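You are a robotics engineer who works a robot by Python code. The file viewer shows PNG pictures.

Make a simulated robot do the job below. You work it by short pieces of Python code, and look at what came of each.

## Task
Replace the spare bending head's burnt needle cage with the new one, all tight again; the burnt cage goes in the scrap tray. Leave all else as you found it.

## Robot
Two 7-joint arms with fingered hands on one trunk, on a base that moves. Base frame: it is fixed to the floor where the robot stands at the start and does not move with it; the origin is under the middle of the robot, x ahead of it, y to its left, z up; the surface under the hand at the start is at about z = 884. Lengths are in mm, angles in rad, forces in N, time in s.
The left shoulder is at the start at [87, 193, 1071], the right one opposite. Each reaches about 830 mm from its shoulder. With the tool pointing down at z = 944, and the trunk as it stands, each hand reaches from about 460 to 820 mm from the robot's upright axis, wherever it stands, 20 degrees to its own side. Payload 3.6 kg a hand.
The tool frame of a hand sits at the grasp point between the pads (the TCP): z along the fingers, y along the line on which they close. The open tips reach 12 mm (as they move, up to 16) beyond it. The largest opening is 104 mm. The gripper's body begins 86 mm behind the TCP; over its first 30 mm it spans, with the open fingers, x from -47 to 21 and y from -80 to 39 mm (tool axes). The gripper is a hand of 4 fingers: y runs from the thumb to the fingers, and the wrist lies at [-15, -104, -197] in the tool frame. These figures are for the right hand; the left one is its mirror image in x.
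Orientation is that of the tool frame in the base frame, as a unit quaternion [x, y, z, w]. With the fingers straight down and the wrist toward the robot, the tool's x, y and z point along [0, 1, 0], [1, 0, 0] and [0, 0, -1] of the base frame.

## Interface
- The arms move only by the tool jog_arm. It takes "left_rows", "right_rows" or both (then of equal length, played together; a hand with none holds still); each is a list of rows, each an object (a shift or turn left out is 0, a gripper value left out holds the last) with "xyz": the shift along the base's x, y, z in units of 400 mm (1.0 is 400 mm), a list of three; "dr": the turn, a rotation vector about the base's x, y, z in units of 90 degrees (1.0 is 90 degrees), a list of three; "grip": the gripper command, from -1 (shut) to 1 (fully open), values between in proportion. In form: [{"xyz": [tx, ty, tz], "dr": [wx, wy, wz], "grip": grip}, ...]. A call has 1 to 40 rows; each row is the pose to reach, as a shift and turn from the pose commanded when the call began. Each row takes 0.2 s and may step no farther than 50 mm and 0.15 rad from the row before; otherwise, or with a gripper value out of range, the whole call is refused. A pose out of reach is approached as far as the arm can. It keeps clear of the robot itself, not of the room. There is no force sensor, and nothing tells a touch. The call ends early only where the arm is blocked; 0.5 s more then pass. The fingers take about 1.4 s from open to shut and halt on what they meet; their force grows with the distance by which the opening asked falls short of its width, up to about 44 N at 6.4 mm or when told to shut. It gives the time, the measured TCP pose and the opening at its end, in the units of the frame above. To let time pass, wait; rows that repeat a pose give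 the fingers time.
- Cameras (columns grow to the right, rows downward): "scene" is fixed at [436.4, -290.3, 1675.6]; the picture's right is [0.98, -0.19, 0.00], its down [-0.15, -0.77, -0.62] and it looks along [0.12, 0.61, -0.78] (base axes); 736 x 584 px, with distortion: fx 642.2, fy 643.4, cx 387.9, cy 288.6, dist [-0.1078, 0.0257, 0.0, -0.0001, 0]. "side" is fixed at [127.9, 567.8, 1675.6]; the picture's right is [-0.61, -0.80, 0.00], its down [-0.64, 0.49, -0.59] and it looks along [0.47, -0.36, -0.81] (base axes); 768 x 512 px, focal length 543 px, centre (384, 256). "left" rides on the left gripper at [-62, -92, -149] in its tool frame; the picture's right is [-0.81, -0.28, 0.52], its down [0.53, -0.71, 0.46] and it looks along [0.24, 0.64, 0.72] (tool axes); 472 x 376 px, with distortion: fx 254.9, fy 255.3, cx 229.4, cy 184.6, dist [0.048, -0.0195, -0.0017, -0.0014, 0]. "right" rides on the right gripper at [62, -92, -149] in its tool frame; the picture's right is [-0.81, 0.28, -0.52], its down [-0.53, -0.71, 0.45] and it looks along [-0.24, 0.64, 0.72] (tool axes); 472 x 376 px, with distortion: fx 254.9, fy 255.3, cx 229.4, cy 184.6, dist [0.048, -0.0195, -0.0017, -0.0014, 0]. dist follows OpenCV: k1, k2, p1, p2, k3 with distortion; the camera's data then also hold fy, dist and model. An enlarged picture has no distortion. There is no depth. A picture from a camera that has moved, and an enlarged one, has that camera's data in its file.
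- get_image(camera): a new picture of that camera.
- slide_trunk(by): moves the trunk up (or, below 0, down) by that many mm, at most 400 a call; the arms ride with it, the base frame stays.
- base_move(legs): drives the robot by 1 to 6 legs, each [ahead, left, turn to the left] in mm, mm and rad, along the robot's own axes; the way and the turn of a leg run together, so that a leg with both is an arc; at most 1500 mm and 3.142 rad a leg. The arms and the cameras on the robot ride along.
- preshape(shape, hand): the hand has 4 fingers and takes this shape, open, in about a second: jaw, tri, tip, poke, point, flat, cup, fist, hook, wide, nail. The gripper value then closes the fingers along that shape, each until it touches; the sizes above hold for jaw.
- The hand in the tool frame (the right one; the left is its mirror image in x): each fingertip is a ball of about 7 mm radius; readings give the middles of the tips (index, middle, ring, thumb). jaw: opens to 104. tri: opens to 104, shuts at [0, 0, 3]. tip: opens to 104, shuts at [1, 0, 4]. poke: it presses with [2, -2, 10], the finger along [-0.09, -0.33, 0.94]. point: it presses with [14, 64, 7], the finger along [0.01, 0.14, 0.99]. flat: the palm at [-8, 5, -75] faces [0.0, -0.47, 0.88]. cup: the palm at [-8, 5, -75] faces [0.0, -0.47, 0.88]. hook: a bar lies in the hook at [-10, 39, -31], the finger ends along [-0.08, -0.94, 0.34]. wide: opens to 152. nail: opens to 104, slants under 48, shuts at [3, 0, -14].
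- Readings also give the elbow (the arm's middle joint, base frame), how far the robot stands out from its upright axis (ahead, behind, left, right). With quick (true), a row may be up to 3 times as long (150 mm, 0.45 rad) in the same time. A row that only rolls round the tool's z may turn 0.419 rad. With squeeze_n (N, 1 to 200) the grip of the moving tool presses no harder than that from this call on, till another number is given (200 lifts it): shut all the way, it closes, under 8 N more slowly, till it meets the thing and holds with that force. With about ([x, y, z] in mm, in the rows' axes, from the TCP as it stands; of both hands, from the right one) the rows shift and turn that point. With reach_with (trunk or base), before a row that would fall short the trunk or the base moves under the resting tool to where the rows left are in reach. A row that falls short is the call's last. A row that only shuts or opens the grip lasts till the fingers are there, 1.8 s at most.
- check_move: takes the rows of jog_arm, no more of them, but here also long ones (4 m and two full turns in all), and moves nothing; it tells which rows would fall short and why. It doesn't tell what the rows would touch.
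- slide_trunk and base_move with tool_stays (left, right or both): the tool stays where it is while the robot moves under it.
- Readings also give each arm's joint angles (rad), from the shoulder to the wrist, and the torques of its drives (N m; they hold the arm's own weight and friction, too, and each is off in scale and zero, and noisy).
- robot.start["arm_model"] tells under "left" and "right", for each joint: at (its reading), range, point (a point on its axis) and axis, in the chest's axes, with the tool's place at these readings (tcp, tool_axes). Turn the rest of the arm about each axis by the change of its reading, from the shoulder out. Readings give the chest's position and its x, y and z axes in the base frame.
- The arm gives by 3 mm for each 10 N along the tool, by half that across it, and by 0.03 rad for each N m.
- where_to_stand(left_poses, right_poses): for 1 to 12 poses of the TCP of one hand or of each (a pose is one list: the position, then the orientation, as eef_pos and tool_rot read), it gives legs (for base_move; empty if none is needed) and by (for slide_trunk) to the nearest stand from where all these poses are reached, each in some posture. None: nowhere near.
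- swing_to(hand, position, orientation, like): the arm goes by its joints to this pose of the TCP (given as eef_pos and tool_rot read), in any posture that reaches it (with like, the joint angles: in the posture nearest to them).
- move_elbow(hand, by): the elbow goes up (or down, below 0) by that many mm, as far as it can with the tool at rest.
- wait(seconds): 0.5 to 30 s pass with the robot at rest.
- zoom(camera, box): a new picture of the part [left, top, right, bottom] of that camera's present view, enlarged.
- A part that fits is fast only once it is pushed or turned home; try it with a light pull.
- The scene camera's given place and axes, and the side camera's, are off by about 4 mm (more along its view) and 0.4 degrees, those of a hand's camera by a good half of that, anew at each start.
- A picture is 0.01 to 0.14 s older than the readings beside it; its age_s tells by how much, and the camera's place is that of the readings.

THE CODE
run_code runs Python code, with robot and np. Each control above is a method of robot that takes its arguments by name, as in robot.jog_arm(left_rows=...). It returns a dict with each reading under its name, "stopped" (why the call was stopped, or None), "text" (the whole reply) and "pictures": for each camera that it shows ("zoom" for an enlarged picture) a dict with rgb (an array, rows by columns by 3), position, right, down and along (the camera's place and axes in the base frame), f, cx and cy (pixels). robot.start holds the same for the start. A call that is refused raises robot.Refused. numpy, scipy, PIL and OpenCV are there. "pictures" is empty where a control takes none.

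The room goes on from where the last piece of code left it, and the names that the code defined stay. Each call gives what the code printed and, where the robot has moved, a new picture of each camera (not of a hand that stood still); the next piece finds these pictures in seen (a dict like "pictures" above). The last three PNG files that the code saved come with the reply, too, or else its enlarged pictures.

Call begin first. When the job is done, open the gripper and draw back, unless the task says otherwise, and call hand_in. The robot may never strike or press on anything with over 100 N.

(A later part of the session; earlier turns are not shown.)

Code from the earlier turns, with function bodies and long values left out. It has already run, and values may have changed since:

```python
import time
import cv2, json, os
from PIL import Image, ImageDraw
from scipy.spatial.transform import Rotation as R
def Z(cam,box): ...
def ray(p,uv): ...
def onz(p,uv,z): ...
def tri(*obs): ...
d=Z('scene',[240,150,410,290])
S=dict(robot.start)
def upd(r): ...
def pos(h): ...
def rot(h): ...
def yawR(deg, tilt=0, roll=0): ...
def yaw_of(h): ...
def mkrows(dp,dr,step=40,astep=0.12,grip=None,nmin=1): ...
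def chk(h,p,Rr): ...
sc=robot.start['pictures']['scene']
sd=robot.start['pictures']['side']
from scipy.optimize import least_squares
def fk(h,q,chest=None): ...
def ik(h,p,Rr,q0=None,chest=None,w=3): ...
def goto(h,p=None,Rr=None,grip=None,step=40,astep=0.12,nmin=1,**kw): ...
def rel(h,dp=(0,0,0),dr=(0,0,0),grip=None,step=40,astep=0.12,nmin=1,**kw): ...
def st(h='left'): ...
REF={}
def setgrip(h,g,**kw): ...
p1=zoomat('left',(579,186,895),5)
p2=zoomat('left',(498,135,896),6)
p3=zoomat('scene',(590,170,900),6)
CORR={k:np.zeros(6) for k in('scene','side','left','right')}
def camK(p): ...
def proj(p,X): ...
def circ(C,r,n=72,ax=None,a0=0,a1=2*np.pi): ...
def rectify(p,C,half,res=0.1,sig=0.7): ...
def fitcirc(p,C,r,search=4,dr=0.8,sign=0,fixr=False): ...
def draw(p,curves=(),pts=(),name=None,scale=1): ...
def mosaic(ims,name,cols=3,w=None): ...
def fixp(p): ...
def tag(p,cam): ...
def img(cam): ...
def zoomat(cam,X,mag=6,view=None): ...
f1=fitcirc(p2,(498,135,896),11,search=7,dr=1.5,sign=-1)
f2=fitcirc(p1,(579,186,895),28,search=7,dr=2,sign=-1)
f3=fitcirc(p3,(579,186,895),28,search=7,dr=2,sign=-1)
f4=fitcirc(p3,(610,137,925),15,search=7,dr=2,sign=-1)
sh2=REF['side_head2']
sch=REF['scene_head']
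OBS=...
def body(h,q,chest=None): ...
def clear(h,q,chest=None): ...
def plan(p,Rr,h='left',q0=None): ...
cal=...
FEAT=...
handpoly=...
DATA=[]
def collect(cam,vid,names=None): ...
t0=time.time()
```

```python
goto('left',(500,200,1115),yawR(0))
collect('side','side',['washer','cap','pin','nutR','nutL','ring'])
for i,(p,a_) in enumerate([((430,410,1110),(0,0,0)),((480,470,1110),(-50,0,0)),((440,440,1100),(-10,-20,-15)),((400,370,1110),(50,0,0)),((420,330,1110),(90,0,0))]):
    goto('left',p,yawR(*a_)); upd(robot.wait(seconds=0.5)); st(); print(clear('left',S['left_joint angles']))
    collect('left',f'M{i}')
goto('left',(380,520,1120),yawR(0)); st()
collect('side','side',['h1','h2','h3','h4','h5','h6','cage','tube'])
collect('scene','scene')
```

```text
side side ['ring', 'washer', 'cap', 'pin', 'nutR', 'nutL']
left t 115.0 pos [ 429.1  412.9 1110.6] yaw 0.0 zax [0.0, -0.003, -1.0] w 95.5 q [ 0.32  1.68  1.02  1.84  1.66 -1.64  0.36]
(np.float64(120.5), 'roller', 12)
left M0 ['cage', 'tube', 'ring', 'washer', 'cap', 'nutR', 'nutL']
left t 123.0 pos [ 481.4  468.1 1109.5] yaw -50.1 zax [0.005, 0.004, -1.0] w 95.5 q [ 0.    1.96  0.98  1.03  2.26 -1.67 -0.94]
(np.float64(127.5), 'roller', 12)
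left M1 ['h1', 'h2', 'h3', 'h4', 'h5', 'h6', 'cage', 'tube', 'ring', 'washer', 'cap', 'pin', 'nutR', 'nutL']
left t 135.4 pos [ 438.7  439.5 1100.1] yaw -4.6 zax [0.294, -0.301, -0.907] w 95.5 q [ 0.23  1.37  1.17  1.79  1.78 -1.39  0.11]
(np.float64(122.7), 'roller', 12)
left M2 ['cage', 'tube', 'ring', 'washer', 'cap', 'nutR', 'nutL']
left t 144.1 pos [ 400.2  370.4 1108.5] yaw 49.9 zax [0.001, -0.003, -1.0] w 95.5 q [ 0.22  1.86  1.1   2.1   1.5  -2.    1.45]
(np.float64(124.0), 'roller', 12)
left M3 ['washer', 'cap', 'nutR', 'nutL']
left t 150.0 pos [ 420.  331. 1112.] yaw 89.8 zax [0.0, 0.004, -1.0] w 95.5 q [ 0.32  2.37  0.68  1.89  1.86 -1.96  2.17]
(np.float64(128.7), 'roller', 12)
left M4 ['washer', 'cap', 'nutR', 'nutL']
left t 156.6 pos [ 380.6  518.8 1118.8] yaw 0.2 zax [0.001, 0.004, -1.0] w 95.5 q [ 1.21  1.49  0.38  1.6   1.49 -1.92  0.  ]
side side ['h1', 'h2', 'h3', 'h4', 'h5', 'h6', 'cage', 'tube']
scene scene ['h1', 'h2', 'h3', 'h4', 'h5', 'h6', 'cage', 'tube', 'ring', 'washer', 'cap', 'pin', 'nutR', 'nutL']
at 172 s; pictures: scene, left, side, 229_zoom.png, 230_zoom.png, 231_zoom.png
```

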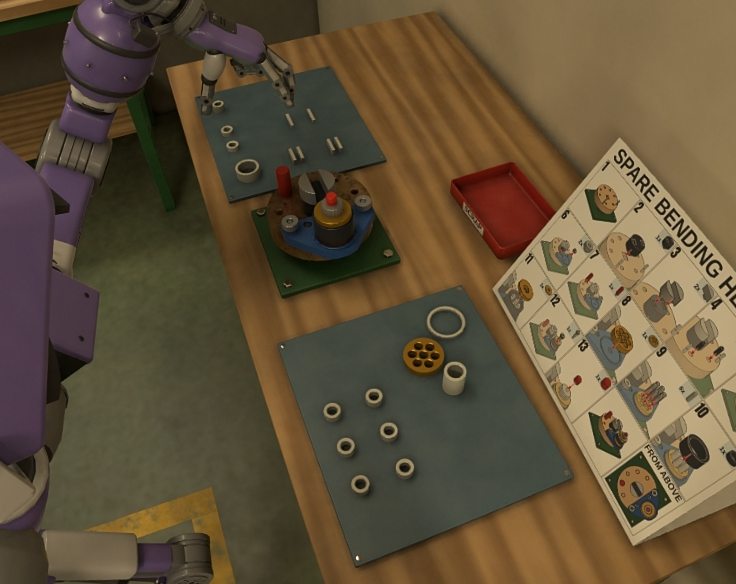

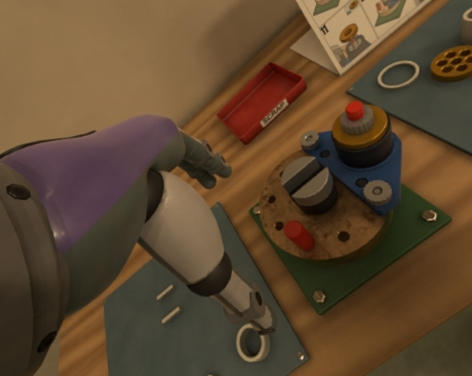

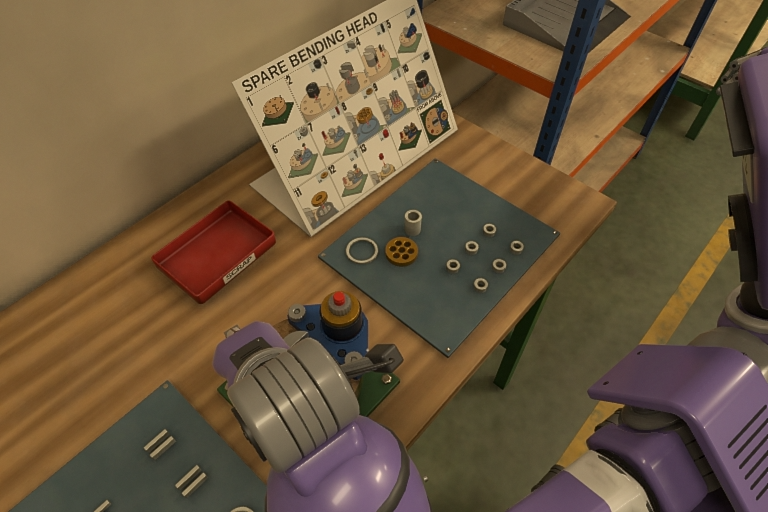

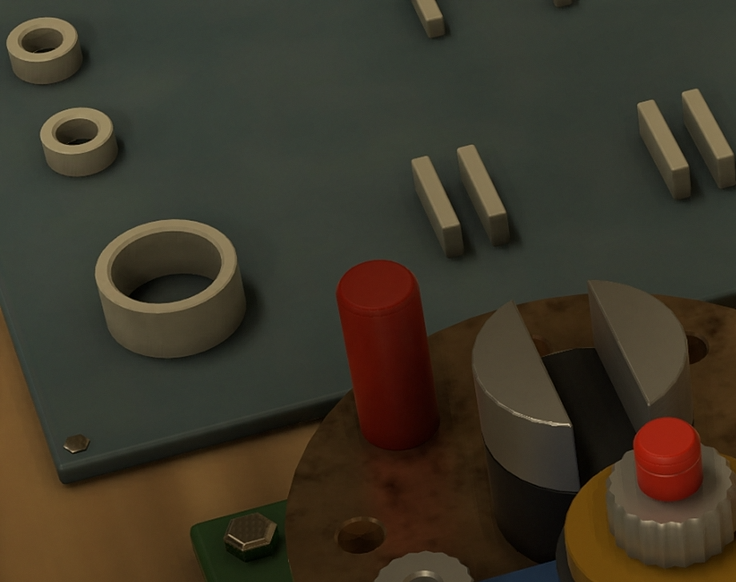

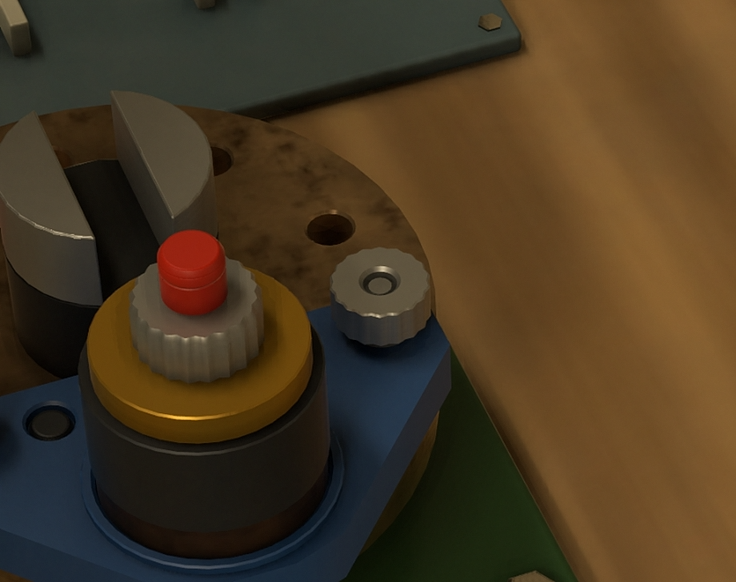

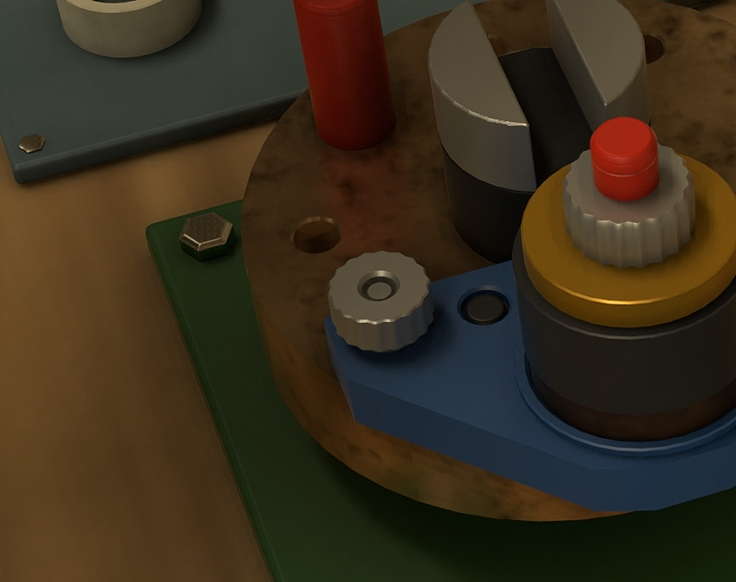

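```python
FEAT['nutR'][1]=5;FEAT['nutL'][1]=5;FEAT['washer'][1]=26
SG={'nutR':0,'nutL':0}
def fitall(search,dr,only=None):
    for D in DATA:
        k=D['feat']
        if k in('cap',) or (only and k not in only): continue
        C,r_=FEAT[k]
        D['fit']=fitcirc(D['p'],C,r_,search=search,dr=dr,sign=SG.get(k,-1))
        if D['fit']: D['uv']=proj(D['p'],D['fit']['C'])[0]
fitall(6,1.0)
for k in FEAT:
    print(k,[(D['vid'],round(float(D['fit']['r']),1),round(D['fit']['inl'],1)) for D in DATA if D['feat']==k and D.get('fit')])
def crop(D,s=200):
    f=D['fit']; im=draw(D['p'],[circ(f['C'],f['r'],40)]); uv=proj(D['p'],circ(f['C'],f['r']*1.3+3,16))
    c=uv.mean(0); h=np.abs(uv-c).max()
    M=np.array([[s/2/h,0,s/2-c[0]*s/2/h],[0,s/2/h,s/2-c[1]*s/2/h]])
    o=cv2.warpAffine(np.ascontiguousarray(D['p']['rgb']),M,(s,s))
    for u in proj(D['p'],circ(f['C'],f['r'],24)):
        u=M@np.r_[u,1]; cv2.circle(o,(int(round(u[0])),int(round(u[1]))),1,(0,255,0),-1)
    cv2.putText(o,D['vid']+' '+D['feat'],(2,12),0,0.45,(255,255,255)); return o
mosaic([crop(D) for D in DATA if D.get('fit') and D['feat'] in('washer','nutR','nutL','pin','ring')],'o1.png',7)
```

```text
h1 [('L0', 11.5, 0.9), ('L1', 11.6, 0.9), ('L2', 11.5, 1.0), ('L3', 11.6, 1.0), ('L4', 11.5, 1.0), ('L5', 11.6, 0.9), ('L6', 11.5, 1.0), ('M1', 11.6, 0.9), ('side', 11.6, 1.0), ('scene', 11.6, 1.0)]
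h2 [('L0', 11.5, 1.0), ('L2', 11.5, 1.0), ('L3', 11.6, 1.0), ('L4', 11.5, 1.0), ('L6', 11.6, 0.9), ('M1', 11.6, 0.9), ('side', 11.6, 1.0), ('scene', 11.6, 1.0)]
h3 [('L0', 11.6, 1.0), ('L1', 11.6, 0.9), ('L2', 11.6, 1.0), ('L3', 11.6, 1.0), ('L4', 11.5, 0.9), ('L5', 11.6, 0.9), ('L6', 11.6, 0.9), ('M1', 11.6, 0.8), ('side', 11.6, 0.9), ('scene', 11.6, 1.0)]
h4 [('L0', 11.5, 1.0), ('L2', 11.5, 1.0), ('L3', 11.2, 0.4), ('L4', 11.5, 1.0), ('L5', 11.6, 0.9), ('L6', 11.6, 1.0), ('M1', 11.6, 0.9), ('side', 11.6, 1.0), ('scene', 11.6, 1.0)]
h5 [('L0', 11.6, 1.0), ('L2', 11.6, 1.0), ('L3', 11.6, 1.0), ('L4', 11.5, 0.9), ('L5', 11.6, 1.0), ('M1', 11.6, 0.8), ('side', 11.6, 1.0), ('scene', 11.6, 1.0)]
h6 [('L2', 11.6, 1.0), ('L3', 11.6, 1.0), ('L4', 11.5, 1.0), ('L5', 11.6, 1.0), ('M1', 11.6, 0.8), ('side', 11.6, 1.0), ('scene', 11.6, 0.9)]
cage [('L0', 29.2, 1.0), ('L1', 29.2, 1.0), ('L6', 29.2, 1.0), ('M0', 29.1, 1.0), ('M1', 29.2, 0.9), ('M2', 29.4, 0.9), ('side', 29.1, 1.0), ('scene', 29.3, 1.0)]
tube [('L0', 15.2, 1.0), ('L1', 15.2, 0.9), ('L6', 15.2, 1.0), ('M0', 15.2, 1.0), ('M1', 15.3, 0.9), ('M2', 15.4, 0.8), ('side', 15.2, 0.9), ('scene', 15.3, 0.9)]
ring [('side', 28.6, 1.0), ('M0', 28.6, 1.0), ('M1', 28.7, 0.9), ('M2', 28.9, 0.9), ('scene', 28.8, 1.0)]
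washer [('side', 27.2, 0.5), ('M0', 27.1, 0.7), ('M1', 27.2, 0.7), ('M2', 26.4, 0.5), ('M3', 27.1, 0.7), ('M4', 26.4, 0.5), ('scene', 27.3, 0.8)]
cap []
pin [('side', 9.6, 0.9), ('M1', 9.3, 0.4), ('scene', 9.4, 0.9)]
nutR [('side', 4.4, 0.9), ('M0', 4.3, 0.9), ('M1', 4.4, 0.9), ('M2', 4.3, 1.0), ('M3', 4.3, 1.0), ('M4', 4.4, 0.9), ('scene', 4.4, 1.0)]
nutL [('side', 4.6, 0.6), ('M0', 3.9, 0.6), ('M1', 4.3, 0.8), ('M2', 4.4, 0.7), ('M3', 4.5, 0.7), ('M4', 4.4, 0.8), ('scene', 4.4, 0.9)]
at 172 s; pictures: o1.png
```

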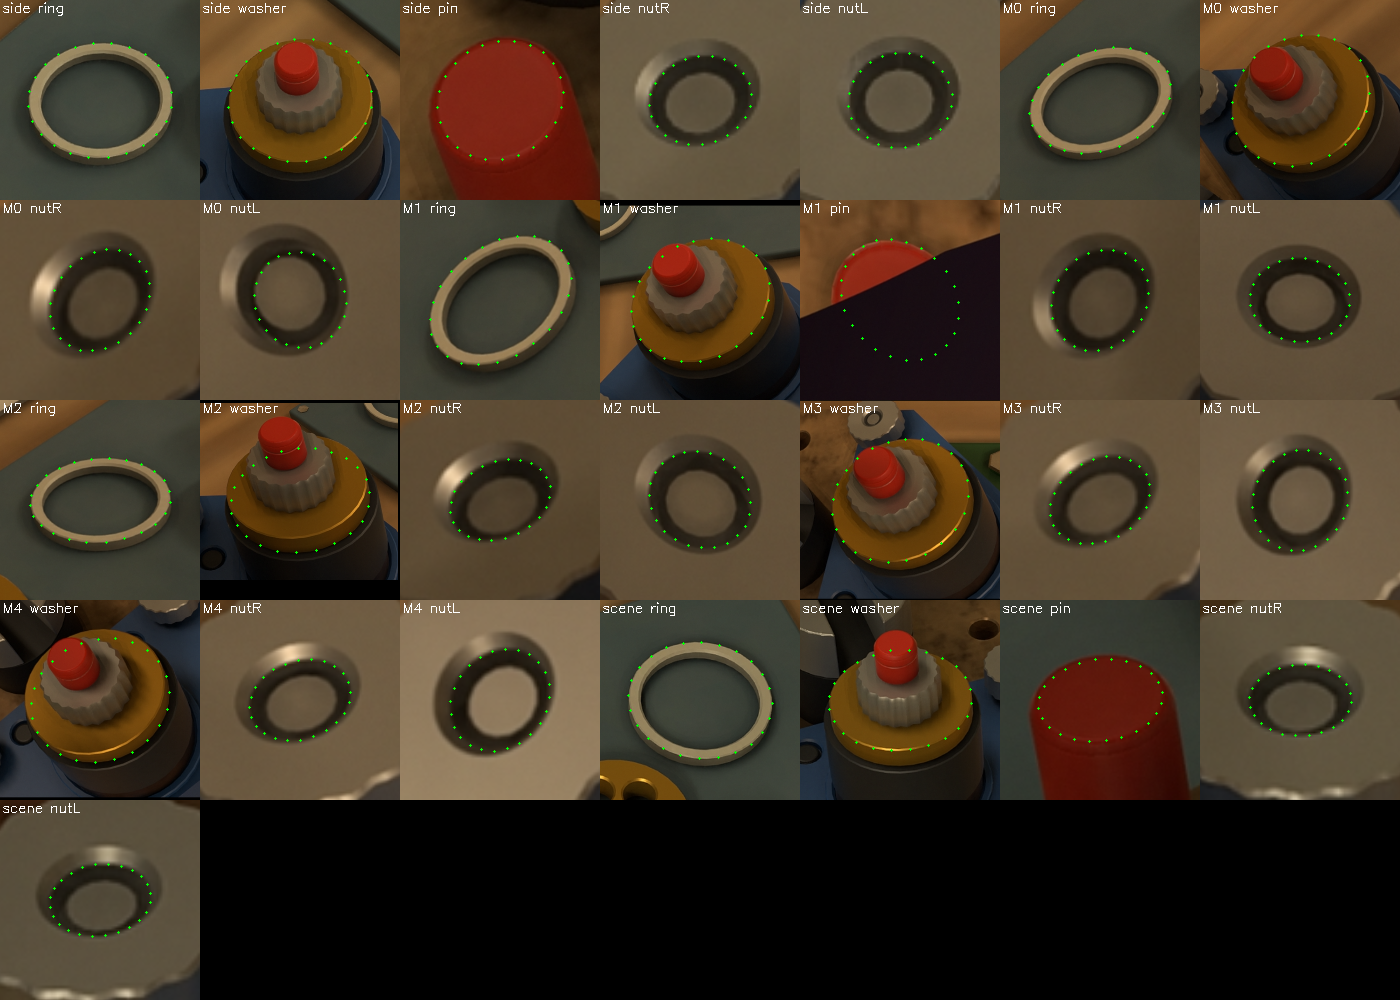

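```python
def bundle(sp=0.25,sr=0.001,cams=('scene','side','left'),verbose=True):
    good=[D for D in DATA if D.get('fit') and D['fit']['inl']>(0.65 if D['feat'] in('washer','nutL') else 0.75)]
    fs=sorted({D['feat'] for D in good}); vs=sorted({D['vid'] for D in good if D['p']['cam'] in('left','right')})
    pre=[]
    for D in good:
        q=dict(D['p']);q['cam']=None;K,dd,Rm,o=camK(q)
        pre.append((Rm,o,np.array([(D['uv'][0]-K[0,2])/K[0,0],(D['uv'][1]-K[1,2])/K[1,1]])))
    nc=len(cams)
    x0=np.r_[np.concatenate([CORR[c] for c in cams]),np.concatenate([FEAT[k][0] for k in fs]),np.zeros(6*len(vs))]
    def f(x,raw=False):
        cs={c:x[6*i:6*i+6] for i,c in enumerate(cams)}; F={k:x[6*nc+3*i:6*nc+3*i+3] for i,k in enumerate(fs)}
        b=6*nc+3*len(fs); V={k:x[b+6*i:b+6*i+6] for i,k in enumerate(vs)}
        RC={}
        out=[]
        for D,(Rm,o,xy) in zip(good,pre):
            c=cs[D['p']['cam']]+V.get(D['vid'],0)
            if D['vid'] not in RC: RC[D['vid']]=R.from_rotvec(c[3:]).as_matrix()
            Y=RC[D['vid']]@(Rm@(F[D['feat']]-o)-c[:3])
            out.append((Y[:2]-xy*Y[2]))
        if raw: return out,F,V
        pr=[cs[c]/np.array([4,4,6,.007,.007,.007] if c in('scene','side') else [2.5,2.5,3,.004,.004,.004]) for c in cams]
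        pv=[v/np.array([sp]*3+[sr]*3) for v in V.values()]
        return np.r_[np.concatenate(out)/0.12,np.concatenate(pr),np.concatenate(pv)]
    s=least_squares(f,x0,loss='soft_l1',f_scale=2,x_scale='jac')
    out,F,V=f(s.x,True)
    for i,c in enumerate(cams): CORR[c]=s.x[6*i:6*i+6].copy()
    for k in fs: FEAT[k][0]=F[k].copy()
    if verbose:
        print('rms',np.sqrt(np.mean(np.square(out))))
        for c in cams: print(c,CORR[c][:3],np.degrees(CORR[c][3:]))
        for k in fs: print(k,F[k])
        for k in vs: print(k,V[k][:3],V[k][3:]*1000)
        print([(D['vid'],D['feat'],np.round(e,2).tolist()) for D,e in zip(good,out) if np.linalg.norm(e)>0.3])
    return s
FEAT['washer'][1]=27.2;FEAT['nutR'][1]=4.4;FEAT['nutL'][1]=4.4;FEAT['ring'][1]=28.7;FEAT['pin'][1]=9.5
s=bundle(verbose=False)
fitall(1.5,0.2)
s=bundle()
```

```text
rms 0.03370553127664817
scene [-5.25 -1.82  4.71] [ 0.09  0.14 -0.05]
side [ 0.65  1.85 -1.32] [-0.13 -0.01 -0.14]
left [-0.6   1.56 -4.45] [0.14 0.21 0.16]
cage [573.25 187.71 900.15]
h1 [492.4  136.58 899.77]
h2 [433.47 125.52 899.77]
h3 [502.57  82.54 899.78]
h4 [443.6   71.46 899.82]
h5 [512.71  28.43 899.81]
h6 [453.72  17.42 899.9 ]
nutL [414.24 401.72 986.02]
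nutR [528.26 423.15 985.94]
pin [ 413.52  497.04 1004.81]
ring [620.21 241.96 893.67]
tube [604.21 137.23 927.77]
washer [ 477.7   378.11 1019.8 ]
L0 [-0.32  0.16 -0.12] [0.97 1.38 0.69]
L1 [ 0.18 -0.33  0.07] [-0.96 -0.56  0.46]
L2 [ 0.04 -0.12 -0.06] [-0.89 -0.16  0.05]
L3 [0.02 0.09 0.15] [ 0.6   0.02 -0.08]
L4 [-0.12  0.14  0.08] [0.81 0.65 0.29]
L5 [ 0.2  -0.17 -0.09] [-0.88 -1.3  -0.27]
L6 [-0.07  0.19  0.08] [ 0.49  0.18 -0.66]
M0 [-0.38 -0.06 -0.1 ] [-1.7   1.18 -0.03]
M1 [ 0.44 -0.21 -0.11] [-0.25 -1.92  1.09]
M2 [-0.3  -0.01  0.13] [ 0.46  3.12 -0.28]
M3 [-0.11  0.01  0.01] [-0.11  0.41 -0.39]
M4 [ 0.6   0.3  -0.08] [ 1.43 -3.09 -0.57]
[]
at 172 s; pictures: none, as the robot has not moved
```

```python
AX=np.array([477.7,378.1])
def A(z): return np.r_[AX,z]
def axfit(p,uvs,ax=None):
    # fit r,z of a circle on the roller axis through clicked pixels
    ax=AX if ax is None else ax
    def f(x): return [np.hypot(*(onz(p,u,x[1])[:2]-ax))-x[0] for u in uvs]
    s=least_squares(f,[20,1000]); return s.x,np.abs(s.fun).max()
sch=REF['scene_head']; sih=REF['side_head']
print('cap top',axfit(sch,[(367,129),(335,155),(402,155)]),axfit(sih,[(378,135),(343,168),(413,168)]))
print('cap bottom',axfit(sch,[(371,214),(338,188),(404,186)]),axfit(sih,[(381,220),(348,192),(415,187)]))
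print('head top',axfit(sch,[(373,251),(307,200),(440,200)]),axfit(sih,[(382,256),(315,200),(450,200)]))
print('head bot',axfit(sch,[(375,281),(310,232),(441,228)]),axfit(sih,[(385,281),(318,228),(452,220)]))
print('washer top',axfit(sch,[(375,320),(264,240),(489,235)]),axfit(sih,[(385,130),(271,230),(499,225),(387,327)]))
print('washer bot',axfit(sch,[(377,341),(267,262),(490,258)]),axfit(sih,[(387,343),(273,248),(500,242)]))
print('roller top',axfit(sch,[(378,355),(256,270),(503,262)]),axfit(sih,[(388,357),(262,250),(512,240)]))
print('roller bot',axfit(sch,[(386,431),(266,345),(506,340)]))
print('seat rim',axfit(sch,[(388,468),(259,380),(520,372)]),axfit(sih,[(397,444),(266,325),(530,315)]))
ims=[]
for D in DATA:
    if D['feat']=='washer' and D['vid'] in('M0','M2','M3'): ims.append(D['p']['rgb'])
mosaic(ims,'o1.png',3)
v=img('left')
ft=[pos('left')+rot('left').apply(t) for t in S['left_fingertips']]
draw(v,[circ(t,7,30,ax=t-v['position']) for t in ft],name='o2.png',scale=2)
```

```text
cap top (array([   7.98, 1047.7 ]), np.float64(0.3413024903899142)) (array([   8.1 , 1046.87]), np.float64(0.3876808854141336))
cap bottom (array([ 43.1, 992.6]), np.float64(6.9932148646412315)) (array([ 34.4 , 977.53]), np.float64(6.586394531602895))
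head top (array([ 60.37, 969.4 ]), np.float64(14.030626328113613)) (array([ 46.75, 950.53]), np.float64(13.193385737851415))
head bot (array([ 61.07, 957.73]), np.float64(14.032342167877758)) (array([  15.74, 1021.32]), np.float64(0.24234272419925418))
washer top (array([  27.16, 1019.2 ]), np.float64(0.164706537010872)) (array([  26.95, 1019.74]), np.float64(0.21989751770376742))
washer bot (array([  27.08, 1011.95]), np.float64(0.14759579932809075)) (array([  26.96, 1012.12]), np.float64(0.013508219060859972))
roller top (array([  30.02, 1010.17]), np.float64(0.29541175755532123)) (array([  29.76, 1010.48]), np.float64(0.003527341530126904))
roller bot (array([ 29.86, 983.21]), np.float64(0.009347160636636431))
seat rim (array([ 32.74, 972.87]), np.float64(0.23195488177293555)) (array([ 32.7 , 972.52]), np.float64(0.2557116050875763))
at 174 s; pictures: o1.png, o2.png
```

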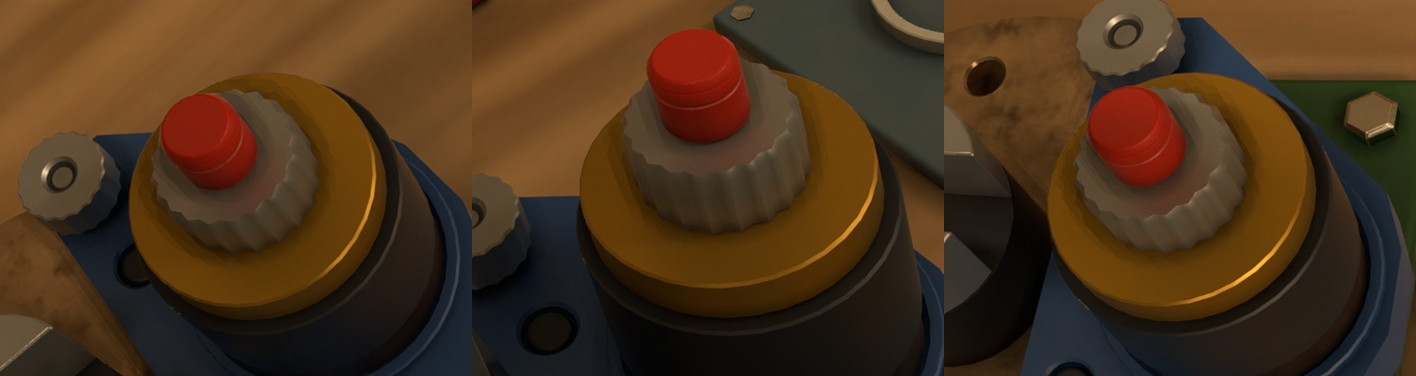

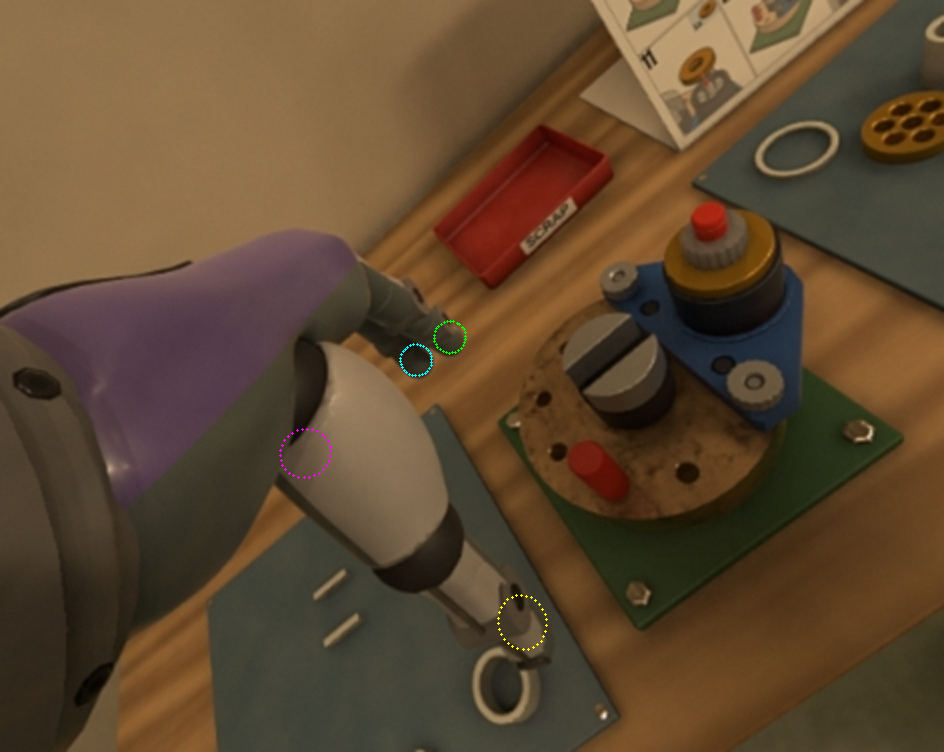

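```python
Rv=R.from_euler('x',-49,degrees=True)*yawR(0)
print(plan((480,200,1110),Rv))
goto('left',(480,200,1110),Rv); st()
ims=[]
for g in(-0.55,-0.75):
    setgrip('left',g); upd(robot.wait(seconds=0.7))
    p=zoomat('scene',pos('left')+rot('left').apply([0,0,-15]),6)
    ft=[pos('left')+rot('left').apply(t) for t in S['left_fingertips']]
    print(S['left_width'],S['left_fingertips'])
    T=lambda v_: pos('left')+rot('left').apply(v_)
    ims.append(draw(p,[circ(t,7,40,ax=t-p['position']) for t in ft]+[T(np.c_[np.zeros(41),np.zeros(41),np.arange(-30,11)])],pts=[pos('left')]))
mosaic(ims,'o1.png',2)
p=zoomat('left',pos('left'),3); ft=[pos('left')+rot('left').apply(t) for t in S['left_fingertips']]
draw(p,[circ(t,7,40,ax=t-p['position']) for t in ft],pts=[pos('left')],name='o2.png',scale=2)
```

```text
{'err': np.float64(0.0), 'margin': np.float64(0.49), 'clear': (np.float64(95.5), 'roller', 12)}
left t 177.9 pos [ 478.9  202.  1108.8] yaw -0.0 zax [-0.007, -0.753, -0.657] w 95.5 q [ 0.53  1.9   0.38  2.02  2.32 -0.73  0.73]
20.3 [[-8.5, 18.3, 2.7], [9.3, 19.1, 4.2], [25.2, -6.8, -54.4], [-0.1, -19.4, 2.2]]
11.2 [[-7.7, 13.0, 3.6], [9.3, 13.9, 3.9], [24.6, -6.7, -54.4], [0.1, -13.6, 3.0]]
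at 182 s; pictures: scene, left, side, o1.png, o2.png
```

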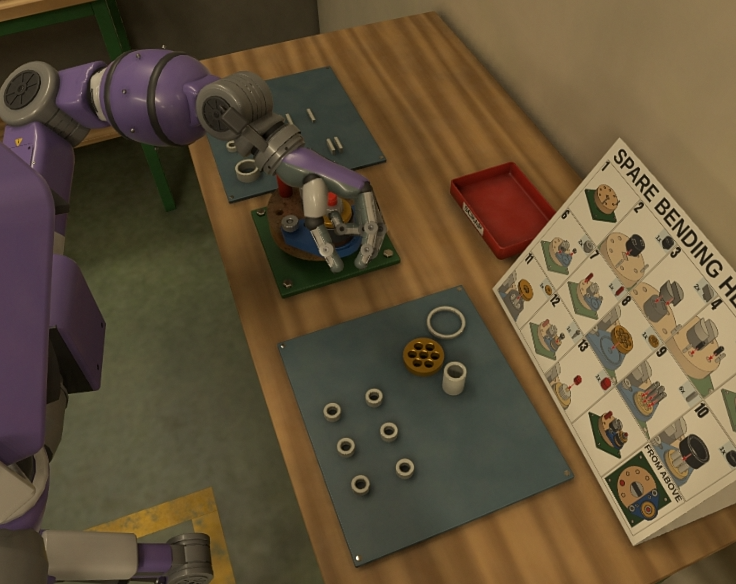

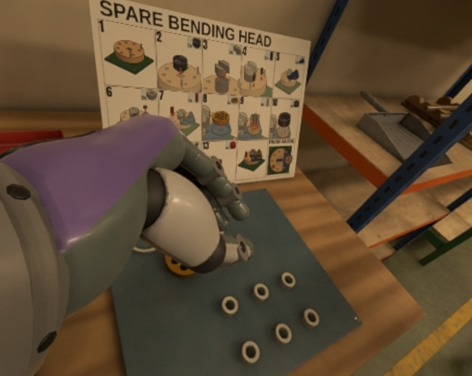

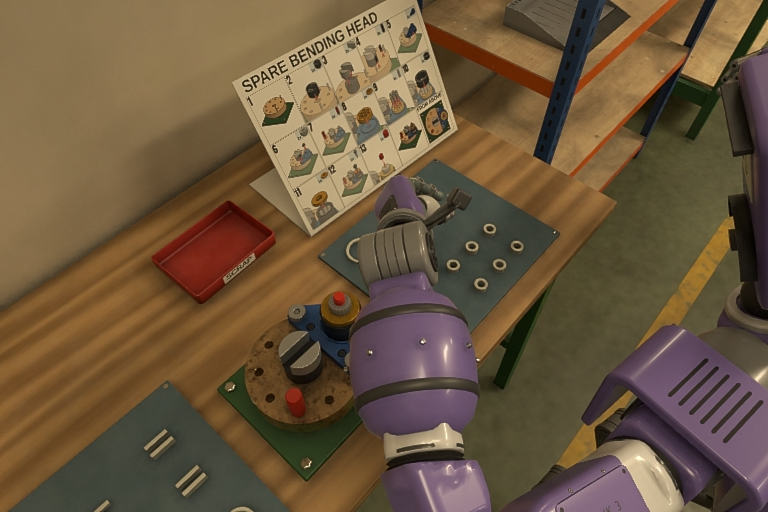

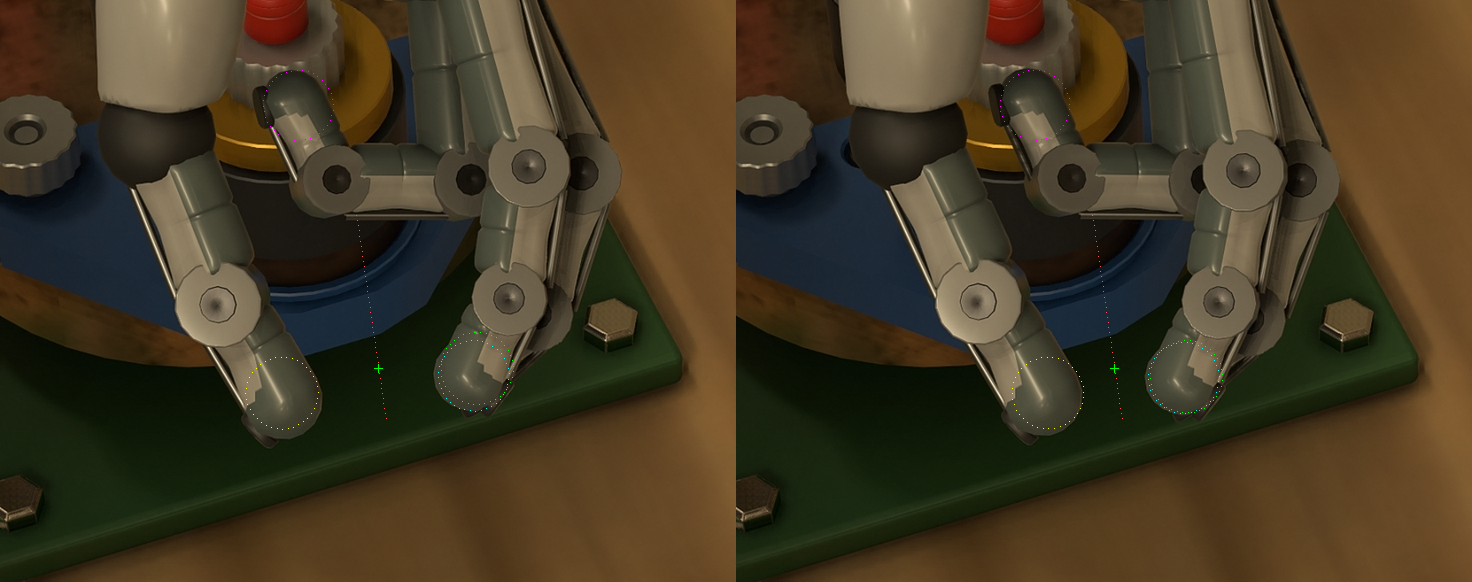

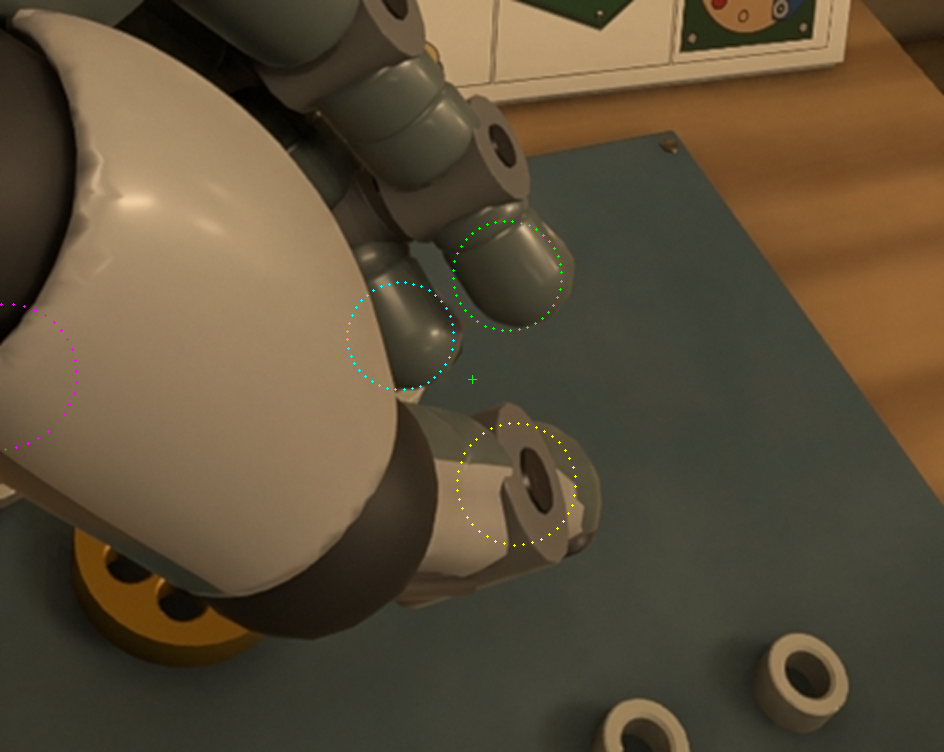

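```python
def fine(p,Rr,h='left',tol=0.3,atol=0.003,n=4,verbose=False,**kw):
    p=np.array(p,float)
    for i in range(n):
        e=p-pos(h); ea=(Rr*rot(h).inv()).as_rotvec()
        if verbose: print('  err',e,ea*1000)
        if np.linalg.norm(e)<tol and np.linalg.norm(ea)<atol: break
        r=goto(h,p,Rr,**kw)
        if r.get('stopped'): break
    return p-pos(h)
def g_of(w): return w/52-1
def tips(h='left'): return np.array(S[h+'_fingertips'])
def show(p,extra=(),pts=(),name=None,scale=1,ft=True):
    P,q=p['pose_left']; cs=list(extra)
    if ft: cs=cs+[circ(t,7,30,ax=t-p['position']) for t in [P+R.from_quat(q).apply(t) for t in tips()[[0,1,3]]]]
    return draw(p,cs,pts,name,scale)
setgrip('left',g_of(30))
goto('left',(478,300,1110),yawR(0))
Rg=yawR(0); off=Rg.apply([0.4,1.5,0])
goto('left',A(1085)-off,Rg)
print(fine(A(1070)-off,Rg,verbose=True)); st(); print(tips())
```

```text
err [  1.8   0.  -16.3] [ 1.41 -1.41  0.  ]
  err [-1.5 -0.7  1.4] [5.66 8.49 0.  ]
  err [ 0.8  1.2 -0.8] [-8.49  2.83  0.  ]
  err [ 0.3 -0.7  0. ] [0. 0. 0.]
[ 0.4 -0.6 -0.1]
left t 188.2 pos [ 475.8  378.3 1070.1] yaw 0.0 zax [0.0, 0.0, -1.0] w 27.7 q [ 0.72  2.04  0.16  1.88  1.88 -1.08  0.4 ]
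[[ -8.1  21.8   4.4]
 [  9.5  22.    3.2]
 [ 24.6  -6.7 -54.4]
 [ -0.9 -23.4   2.8]]
at 188 s; pictures: scene, left, side
```

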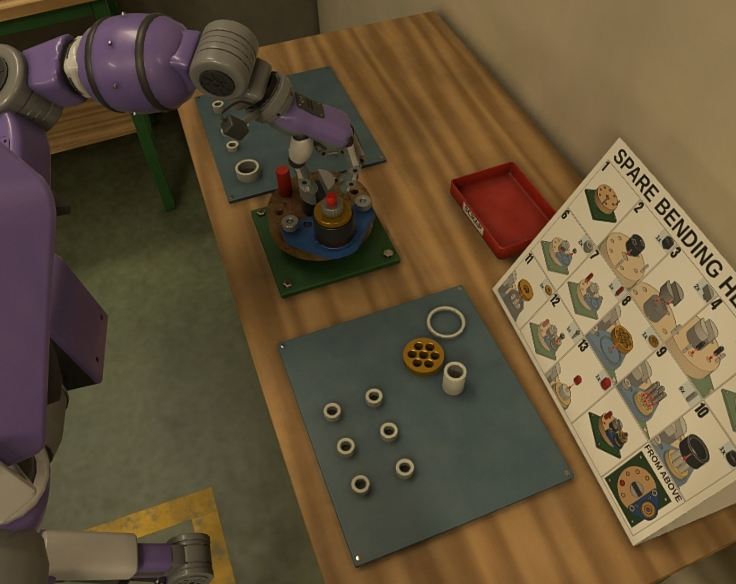

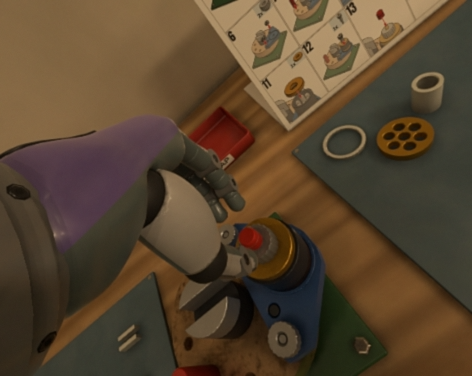

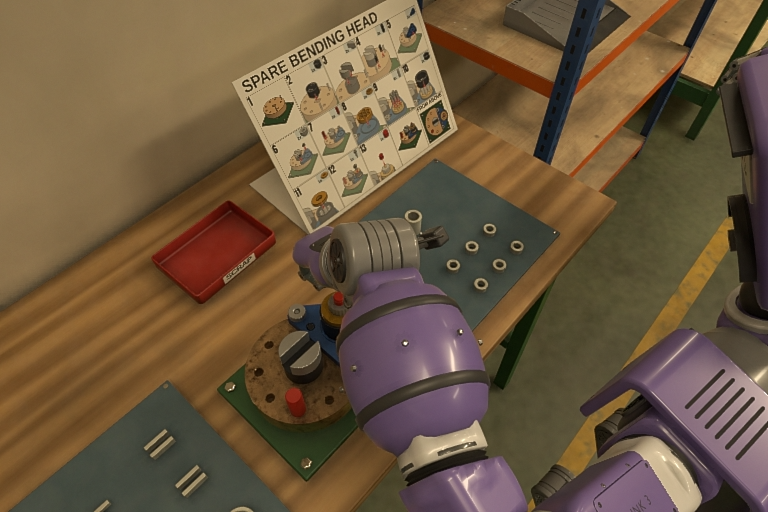

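```python
CMD={h:[pos(h),rot(h)] for h in('left','right')}
def path(h,wps,grip=None,step=40,astep=0.12,hold=0,**kw):
    # wps: list of (pos,rot[,step]) absolute commanded poses
    P0,Q0=CMD[h]; rows=[]; Pa,Qa=P0,Q0
    for w in wps:
        Pb=Pa if w[0] is None else np.array(w[0],float); Qb=Qa if w[1] is None else w[1]
        sp=w[2] if len(w)>2 else step
        dv=(Qb*Qa.inv()).as_rotvec()
        n=int(max(1,np.ceil(np.linalg.norm(Pb-Pa)/sp-1e-6),np.ceil(np.linalg.norm(dv)/astep-1e-6)))
        for i in range(1,n+1):
            P=Pa+(Pb-Pa)*i/n; Q=R.from_rotvec(dv*i/n)*Qa
            row={'xyz':list(map(float,(P-P0)/400)),'dr':list(map(float,(Q*Q0.inv()).as_rotvec()/(np.pi/2)))}
            if grip is not None: row['grip']=float(grip)
            rows.append(row)
        Pa,Qa=Pb,Qb
    rows+= [rows[-1]]*hold
    assert len(rows)<=40,len(rows)
    r=upd(robot.jog_arm(**{h+'_rows':rows},**kw))
    if r.get('stopped') or 'short' in r['text']:
        print(r['text'][:600]); CMD[h]=[pos(h),rot(h)]
    else: CMD[h]=[Pa,Qa]
    return r
def mv(p=None,Rr=None,h='left',**kw): return path(h,[(p,Rr)],**kw)
def mvd(dp,h='left',**kw): return path(h,[(CMD[h][0]+np.array(dp,float),None)],**kw)
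def dev(h='left'): return np.r_[pos(h)-CMD[h][0],1000*(rot(h)*CMD[h][1].inv()).as_rotvec()]
for dp in [(0,0,10),(0,0,-10),(1,0,0),(1,0,0),(-1,0,0),(-1,0,0),(0,1,0),(0,1,0),(0,-1,0),(0,-1,0),(0,0,1),(0,0,1),(0,0,-1),(0,0,-1)]:
    mvd(dp,step=5); a_=dev(); t_=S['t']; upd(robot.wait(seconds=0.7)); print(dp,t_,a_,dev())
```

```text
(0, 0, 10) 188.9 [ 1.9   0.7  -1.4   0.    2.83  0.  ] [ 1.9  0.9 -1.6  0.   0.   0. ]
(0, 0, -10) 190.5 [ 1.3  0.  -0.1  0.   0.   0. ] [ 1.4  0.  -0.2  0.   0.   0. ]
(1, 0, 0) 191.5 [ 1.6  -0.8   0.    0.    2.83  0.  ] [ 1.6 -0.8  0.2  0.   0.   0. ]
(1, 0, 0) 192.6 [ 2.3 -0.2 -0.6  0.   0.   0. ] [ 2.2 -0.2 -0.6  0.   0.   0. ]
(-1, 0, 0) 193.8 [ 1.1 -0.8 -1.   0.   0.   0. ] [ 1.1 -0.8 -1.1  0.   0.   0. ]
(-1, 0, 0) 194.8 [ 2.1 -0.8 -1.1  0.   0.   0. ] [ 2.1 -0.8 -1.1  0.   0.   0. ]
(0, 1, 0) 196.2 [ 1.3 -0.6 -0.7  0.   0.   0. ] [ 1.4 -0.7 -0.7  0.   0.   0. ]
(0, 1, 0) 197.3 [ 0.4 -1.2 -0.8  0.   0.   0. ] [ 0.4 -1.3 -1.   0.   0.   0. ]
(0, -1, 0) 198.5 [ 0.   -0.4  -1.6   0.    2.83  0.  ] [ 0.  -0.4 -1.3  0.   0.   0. ]
(0, -1, 0) 199.8 [ 2.  -1.  -1.5  0.   0.   0. ] [ 2.  -1.  -1.4  0.   0.   0. ]
(0, 0, 1) 200.9 [ 1.4 -0.8 -1.9  0.   0.   0. ] [ 1.5 -0.8 -2.   0.   0.   0. ]
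(0, 0, 1) 202.1 [ 1.4 -1.4 -0.4  0.   0.   0. ] [ 1.5 -1.4 -0.5  0.   0.   0. ]
(0, 0, -1) 203.3 [ 0.7 -1.7 -1.   0.   0.   0. ] [ 0.7 -1.7 -0.9  0.   0.   0. ]
(0, 0, -1) 204.5 [ 0.6 -0.3 -1.4  0.   0.   0. ] [ 0.5 -0.3 -1.4  0.   0.   0. ]
at 205 s; pictures: scene, side
```

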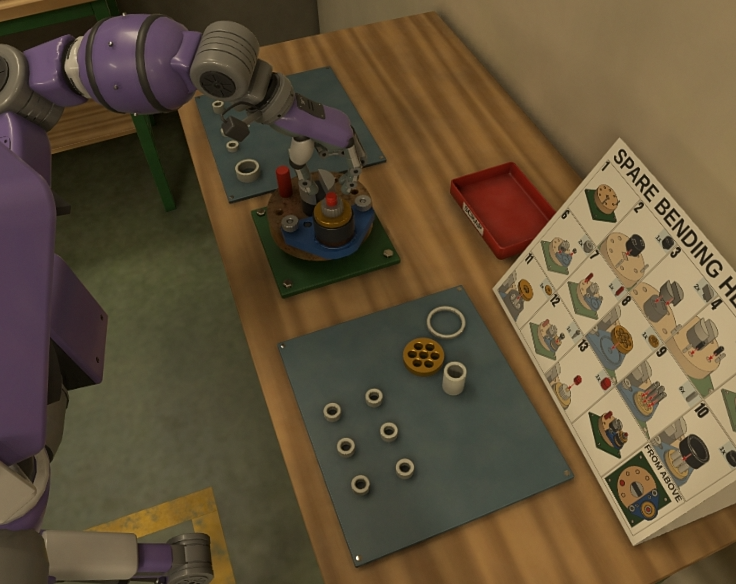

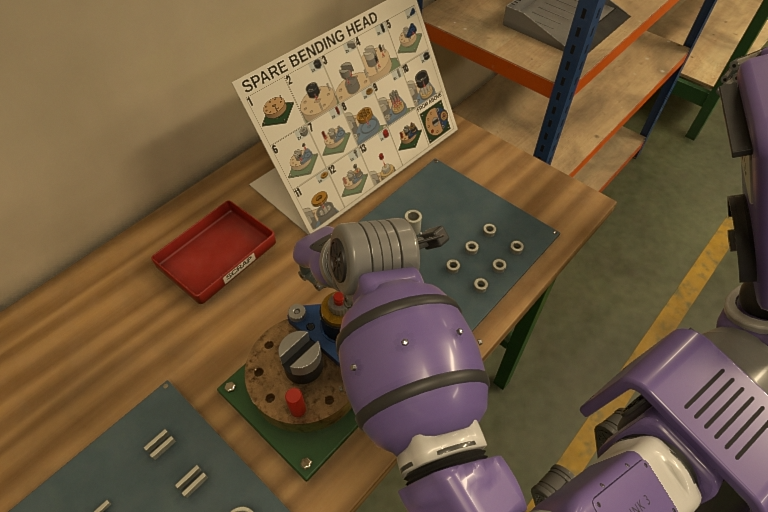

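```python
out=[]
for dp in [(0,0,0),(1,0,0),(1,0,0),(-1,0,0),(-1,0,0),(0,1,0),(0,1,0),(0,-1,0),(0,-1,0),(0,0,1),(0,0,-1),(0,0,5),(0,0,-5)]:
    mvd(dp,step=5); upd(robot.wait(seconds=0.5))
    p=zoomat('left',FEAT['nutL'][0],6)
    f=fitcirc(p,FEAT['nutL'][0],4.4,search=2,dr=0.2)
    uv=proj(p,f['C'])[0]
    # the same picture with the commanded pose instead of the reading
    q=dict(p); q['position']=p['position']-dev()[:3]
    if not out: q0=dict(p)
    for k in('right','down','along'): q[k]=q0[k]
    q['position']=q0['position']+(CMD['left'][0]-(out[0][3] if out else CMD['left'][0]))
    c2=onz(q,uv,f['C'][2])
    out.append((dev()[:3],f['C']-FEAT['nutL'][0],c2-FEAT['nutL'][0],CMD['left'][0].copy()))
    print(dp,'dev',dev()[:3],'nut by reading',out[-1][1][:2],'nut by cmd',out[-1][2][:2],round(f['inl'],2))
print(np.std([o[1] for o in out],0),np.std([o[2] for o in out],0))
```

```text
(0, 0, 0) dev [ 0.5 -0.3 -1.4] nut by reading [ 0.7  -0.55] nut by cmd [ 0.7  -0.55] 0.63
(1, 0, 0) dev [ 1.1 -1.2 -1.5] nut by reading [-0.13  0.15] nut by cmd [ 0.22 -0.24] 0.6
(1, 0, 0) dev [ 1.  -0.7 -0.3] nut by reading [-0.6  -0.56] nut by cmd [ 0.56 -0.37] 0.68
(-1, 0, 0) dev [ 1.6 -1.2 -1.6] nut by reading [-0.24  0.56] nut by cmd [ 0.57 -0.5 ] 0.63
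(-1, 0, 0) dev [ 2.1 -0.4  0. ] nut by reading [-1.17 -0.12] nut by cmd [ 0.53 -0.69] 0.61
(0, 1, 0) dev [ 2.2 -1.  -1.4] nut by reading [ 0.32 -1.21] nut by cmd [ 0.35 -0.67] 0.62
(0, 1, 0) dev [ 1.2 -0.7 -2.6] nut by reading [-1.34  0.35] nut by cmd [ 1.1  -0.77] 0.62
(0, -1, 0) dev [ 1.6  0.3 -1.1] nut by reading [-0.66 -1.09] nut by cmd [ 1.31 -0.8 ] 0.61
(0, -1, 0) dev [ 1.4 -1.8 -0.8] nut by reading [-0.06  0.26] nut by cmd [ 0.52 -0.59] 0.65
(0, 0, 1) dev [ 1.6 -1.1 -0.8] nut by reading [ 0.75 -0.46] nut by cmd [ 0.54 -0.63] 0.62
(0, 0, -1) dev [1.  0.  0.2] nut by reading [0.18 0.58] nut by cmd [ 0.47 -0.73] 0.65
(0, 0, 5) dev [ 1.7 -1.5 -1.4] nut by reading [0.56 0.66] nut by cmd [ 0.55 -0.62] 0.65
(0, 0, -5) dev [ 1.4 -0.9 -1.5] nut by reading [-0.96  0.54] nut by cmd [ 0.58 -0.35] 0.63
[0.67 0.62 0.  ] [0.28 0.16 0.  ]
at 218 s; pictures: scene, side, 324_zoom.png, 328_zoom.png, 332_zoom.png
```

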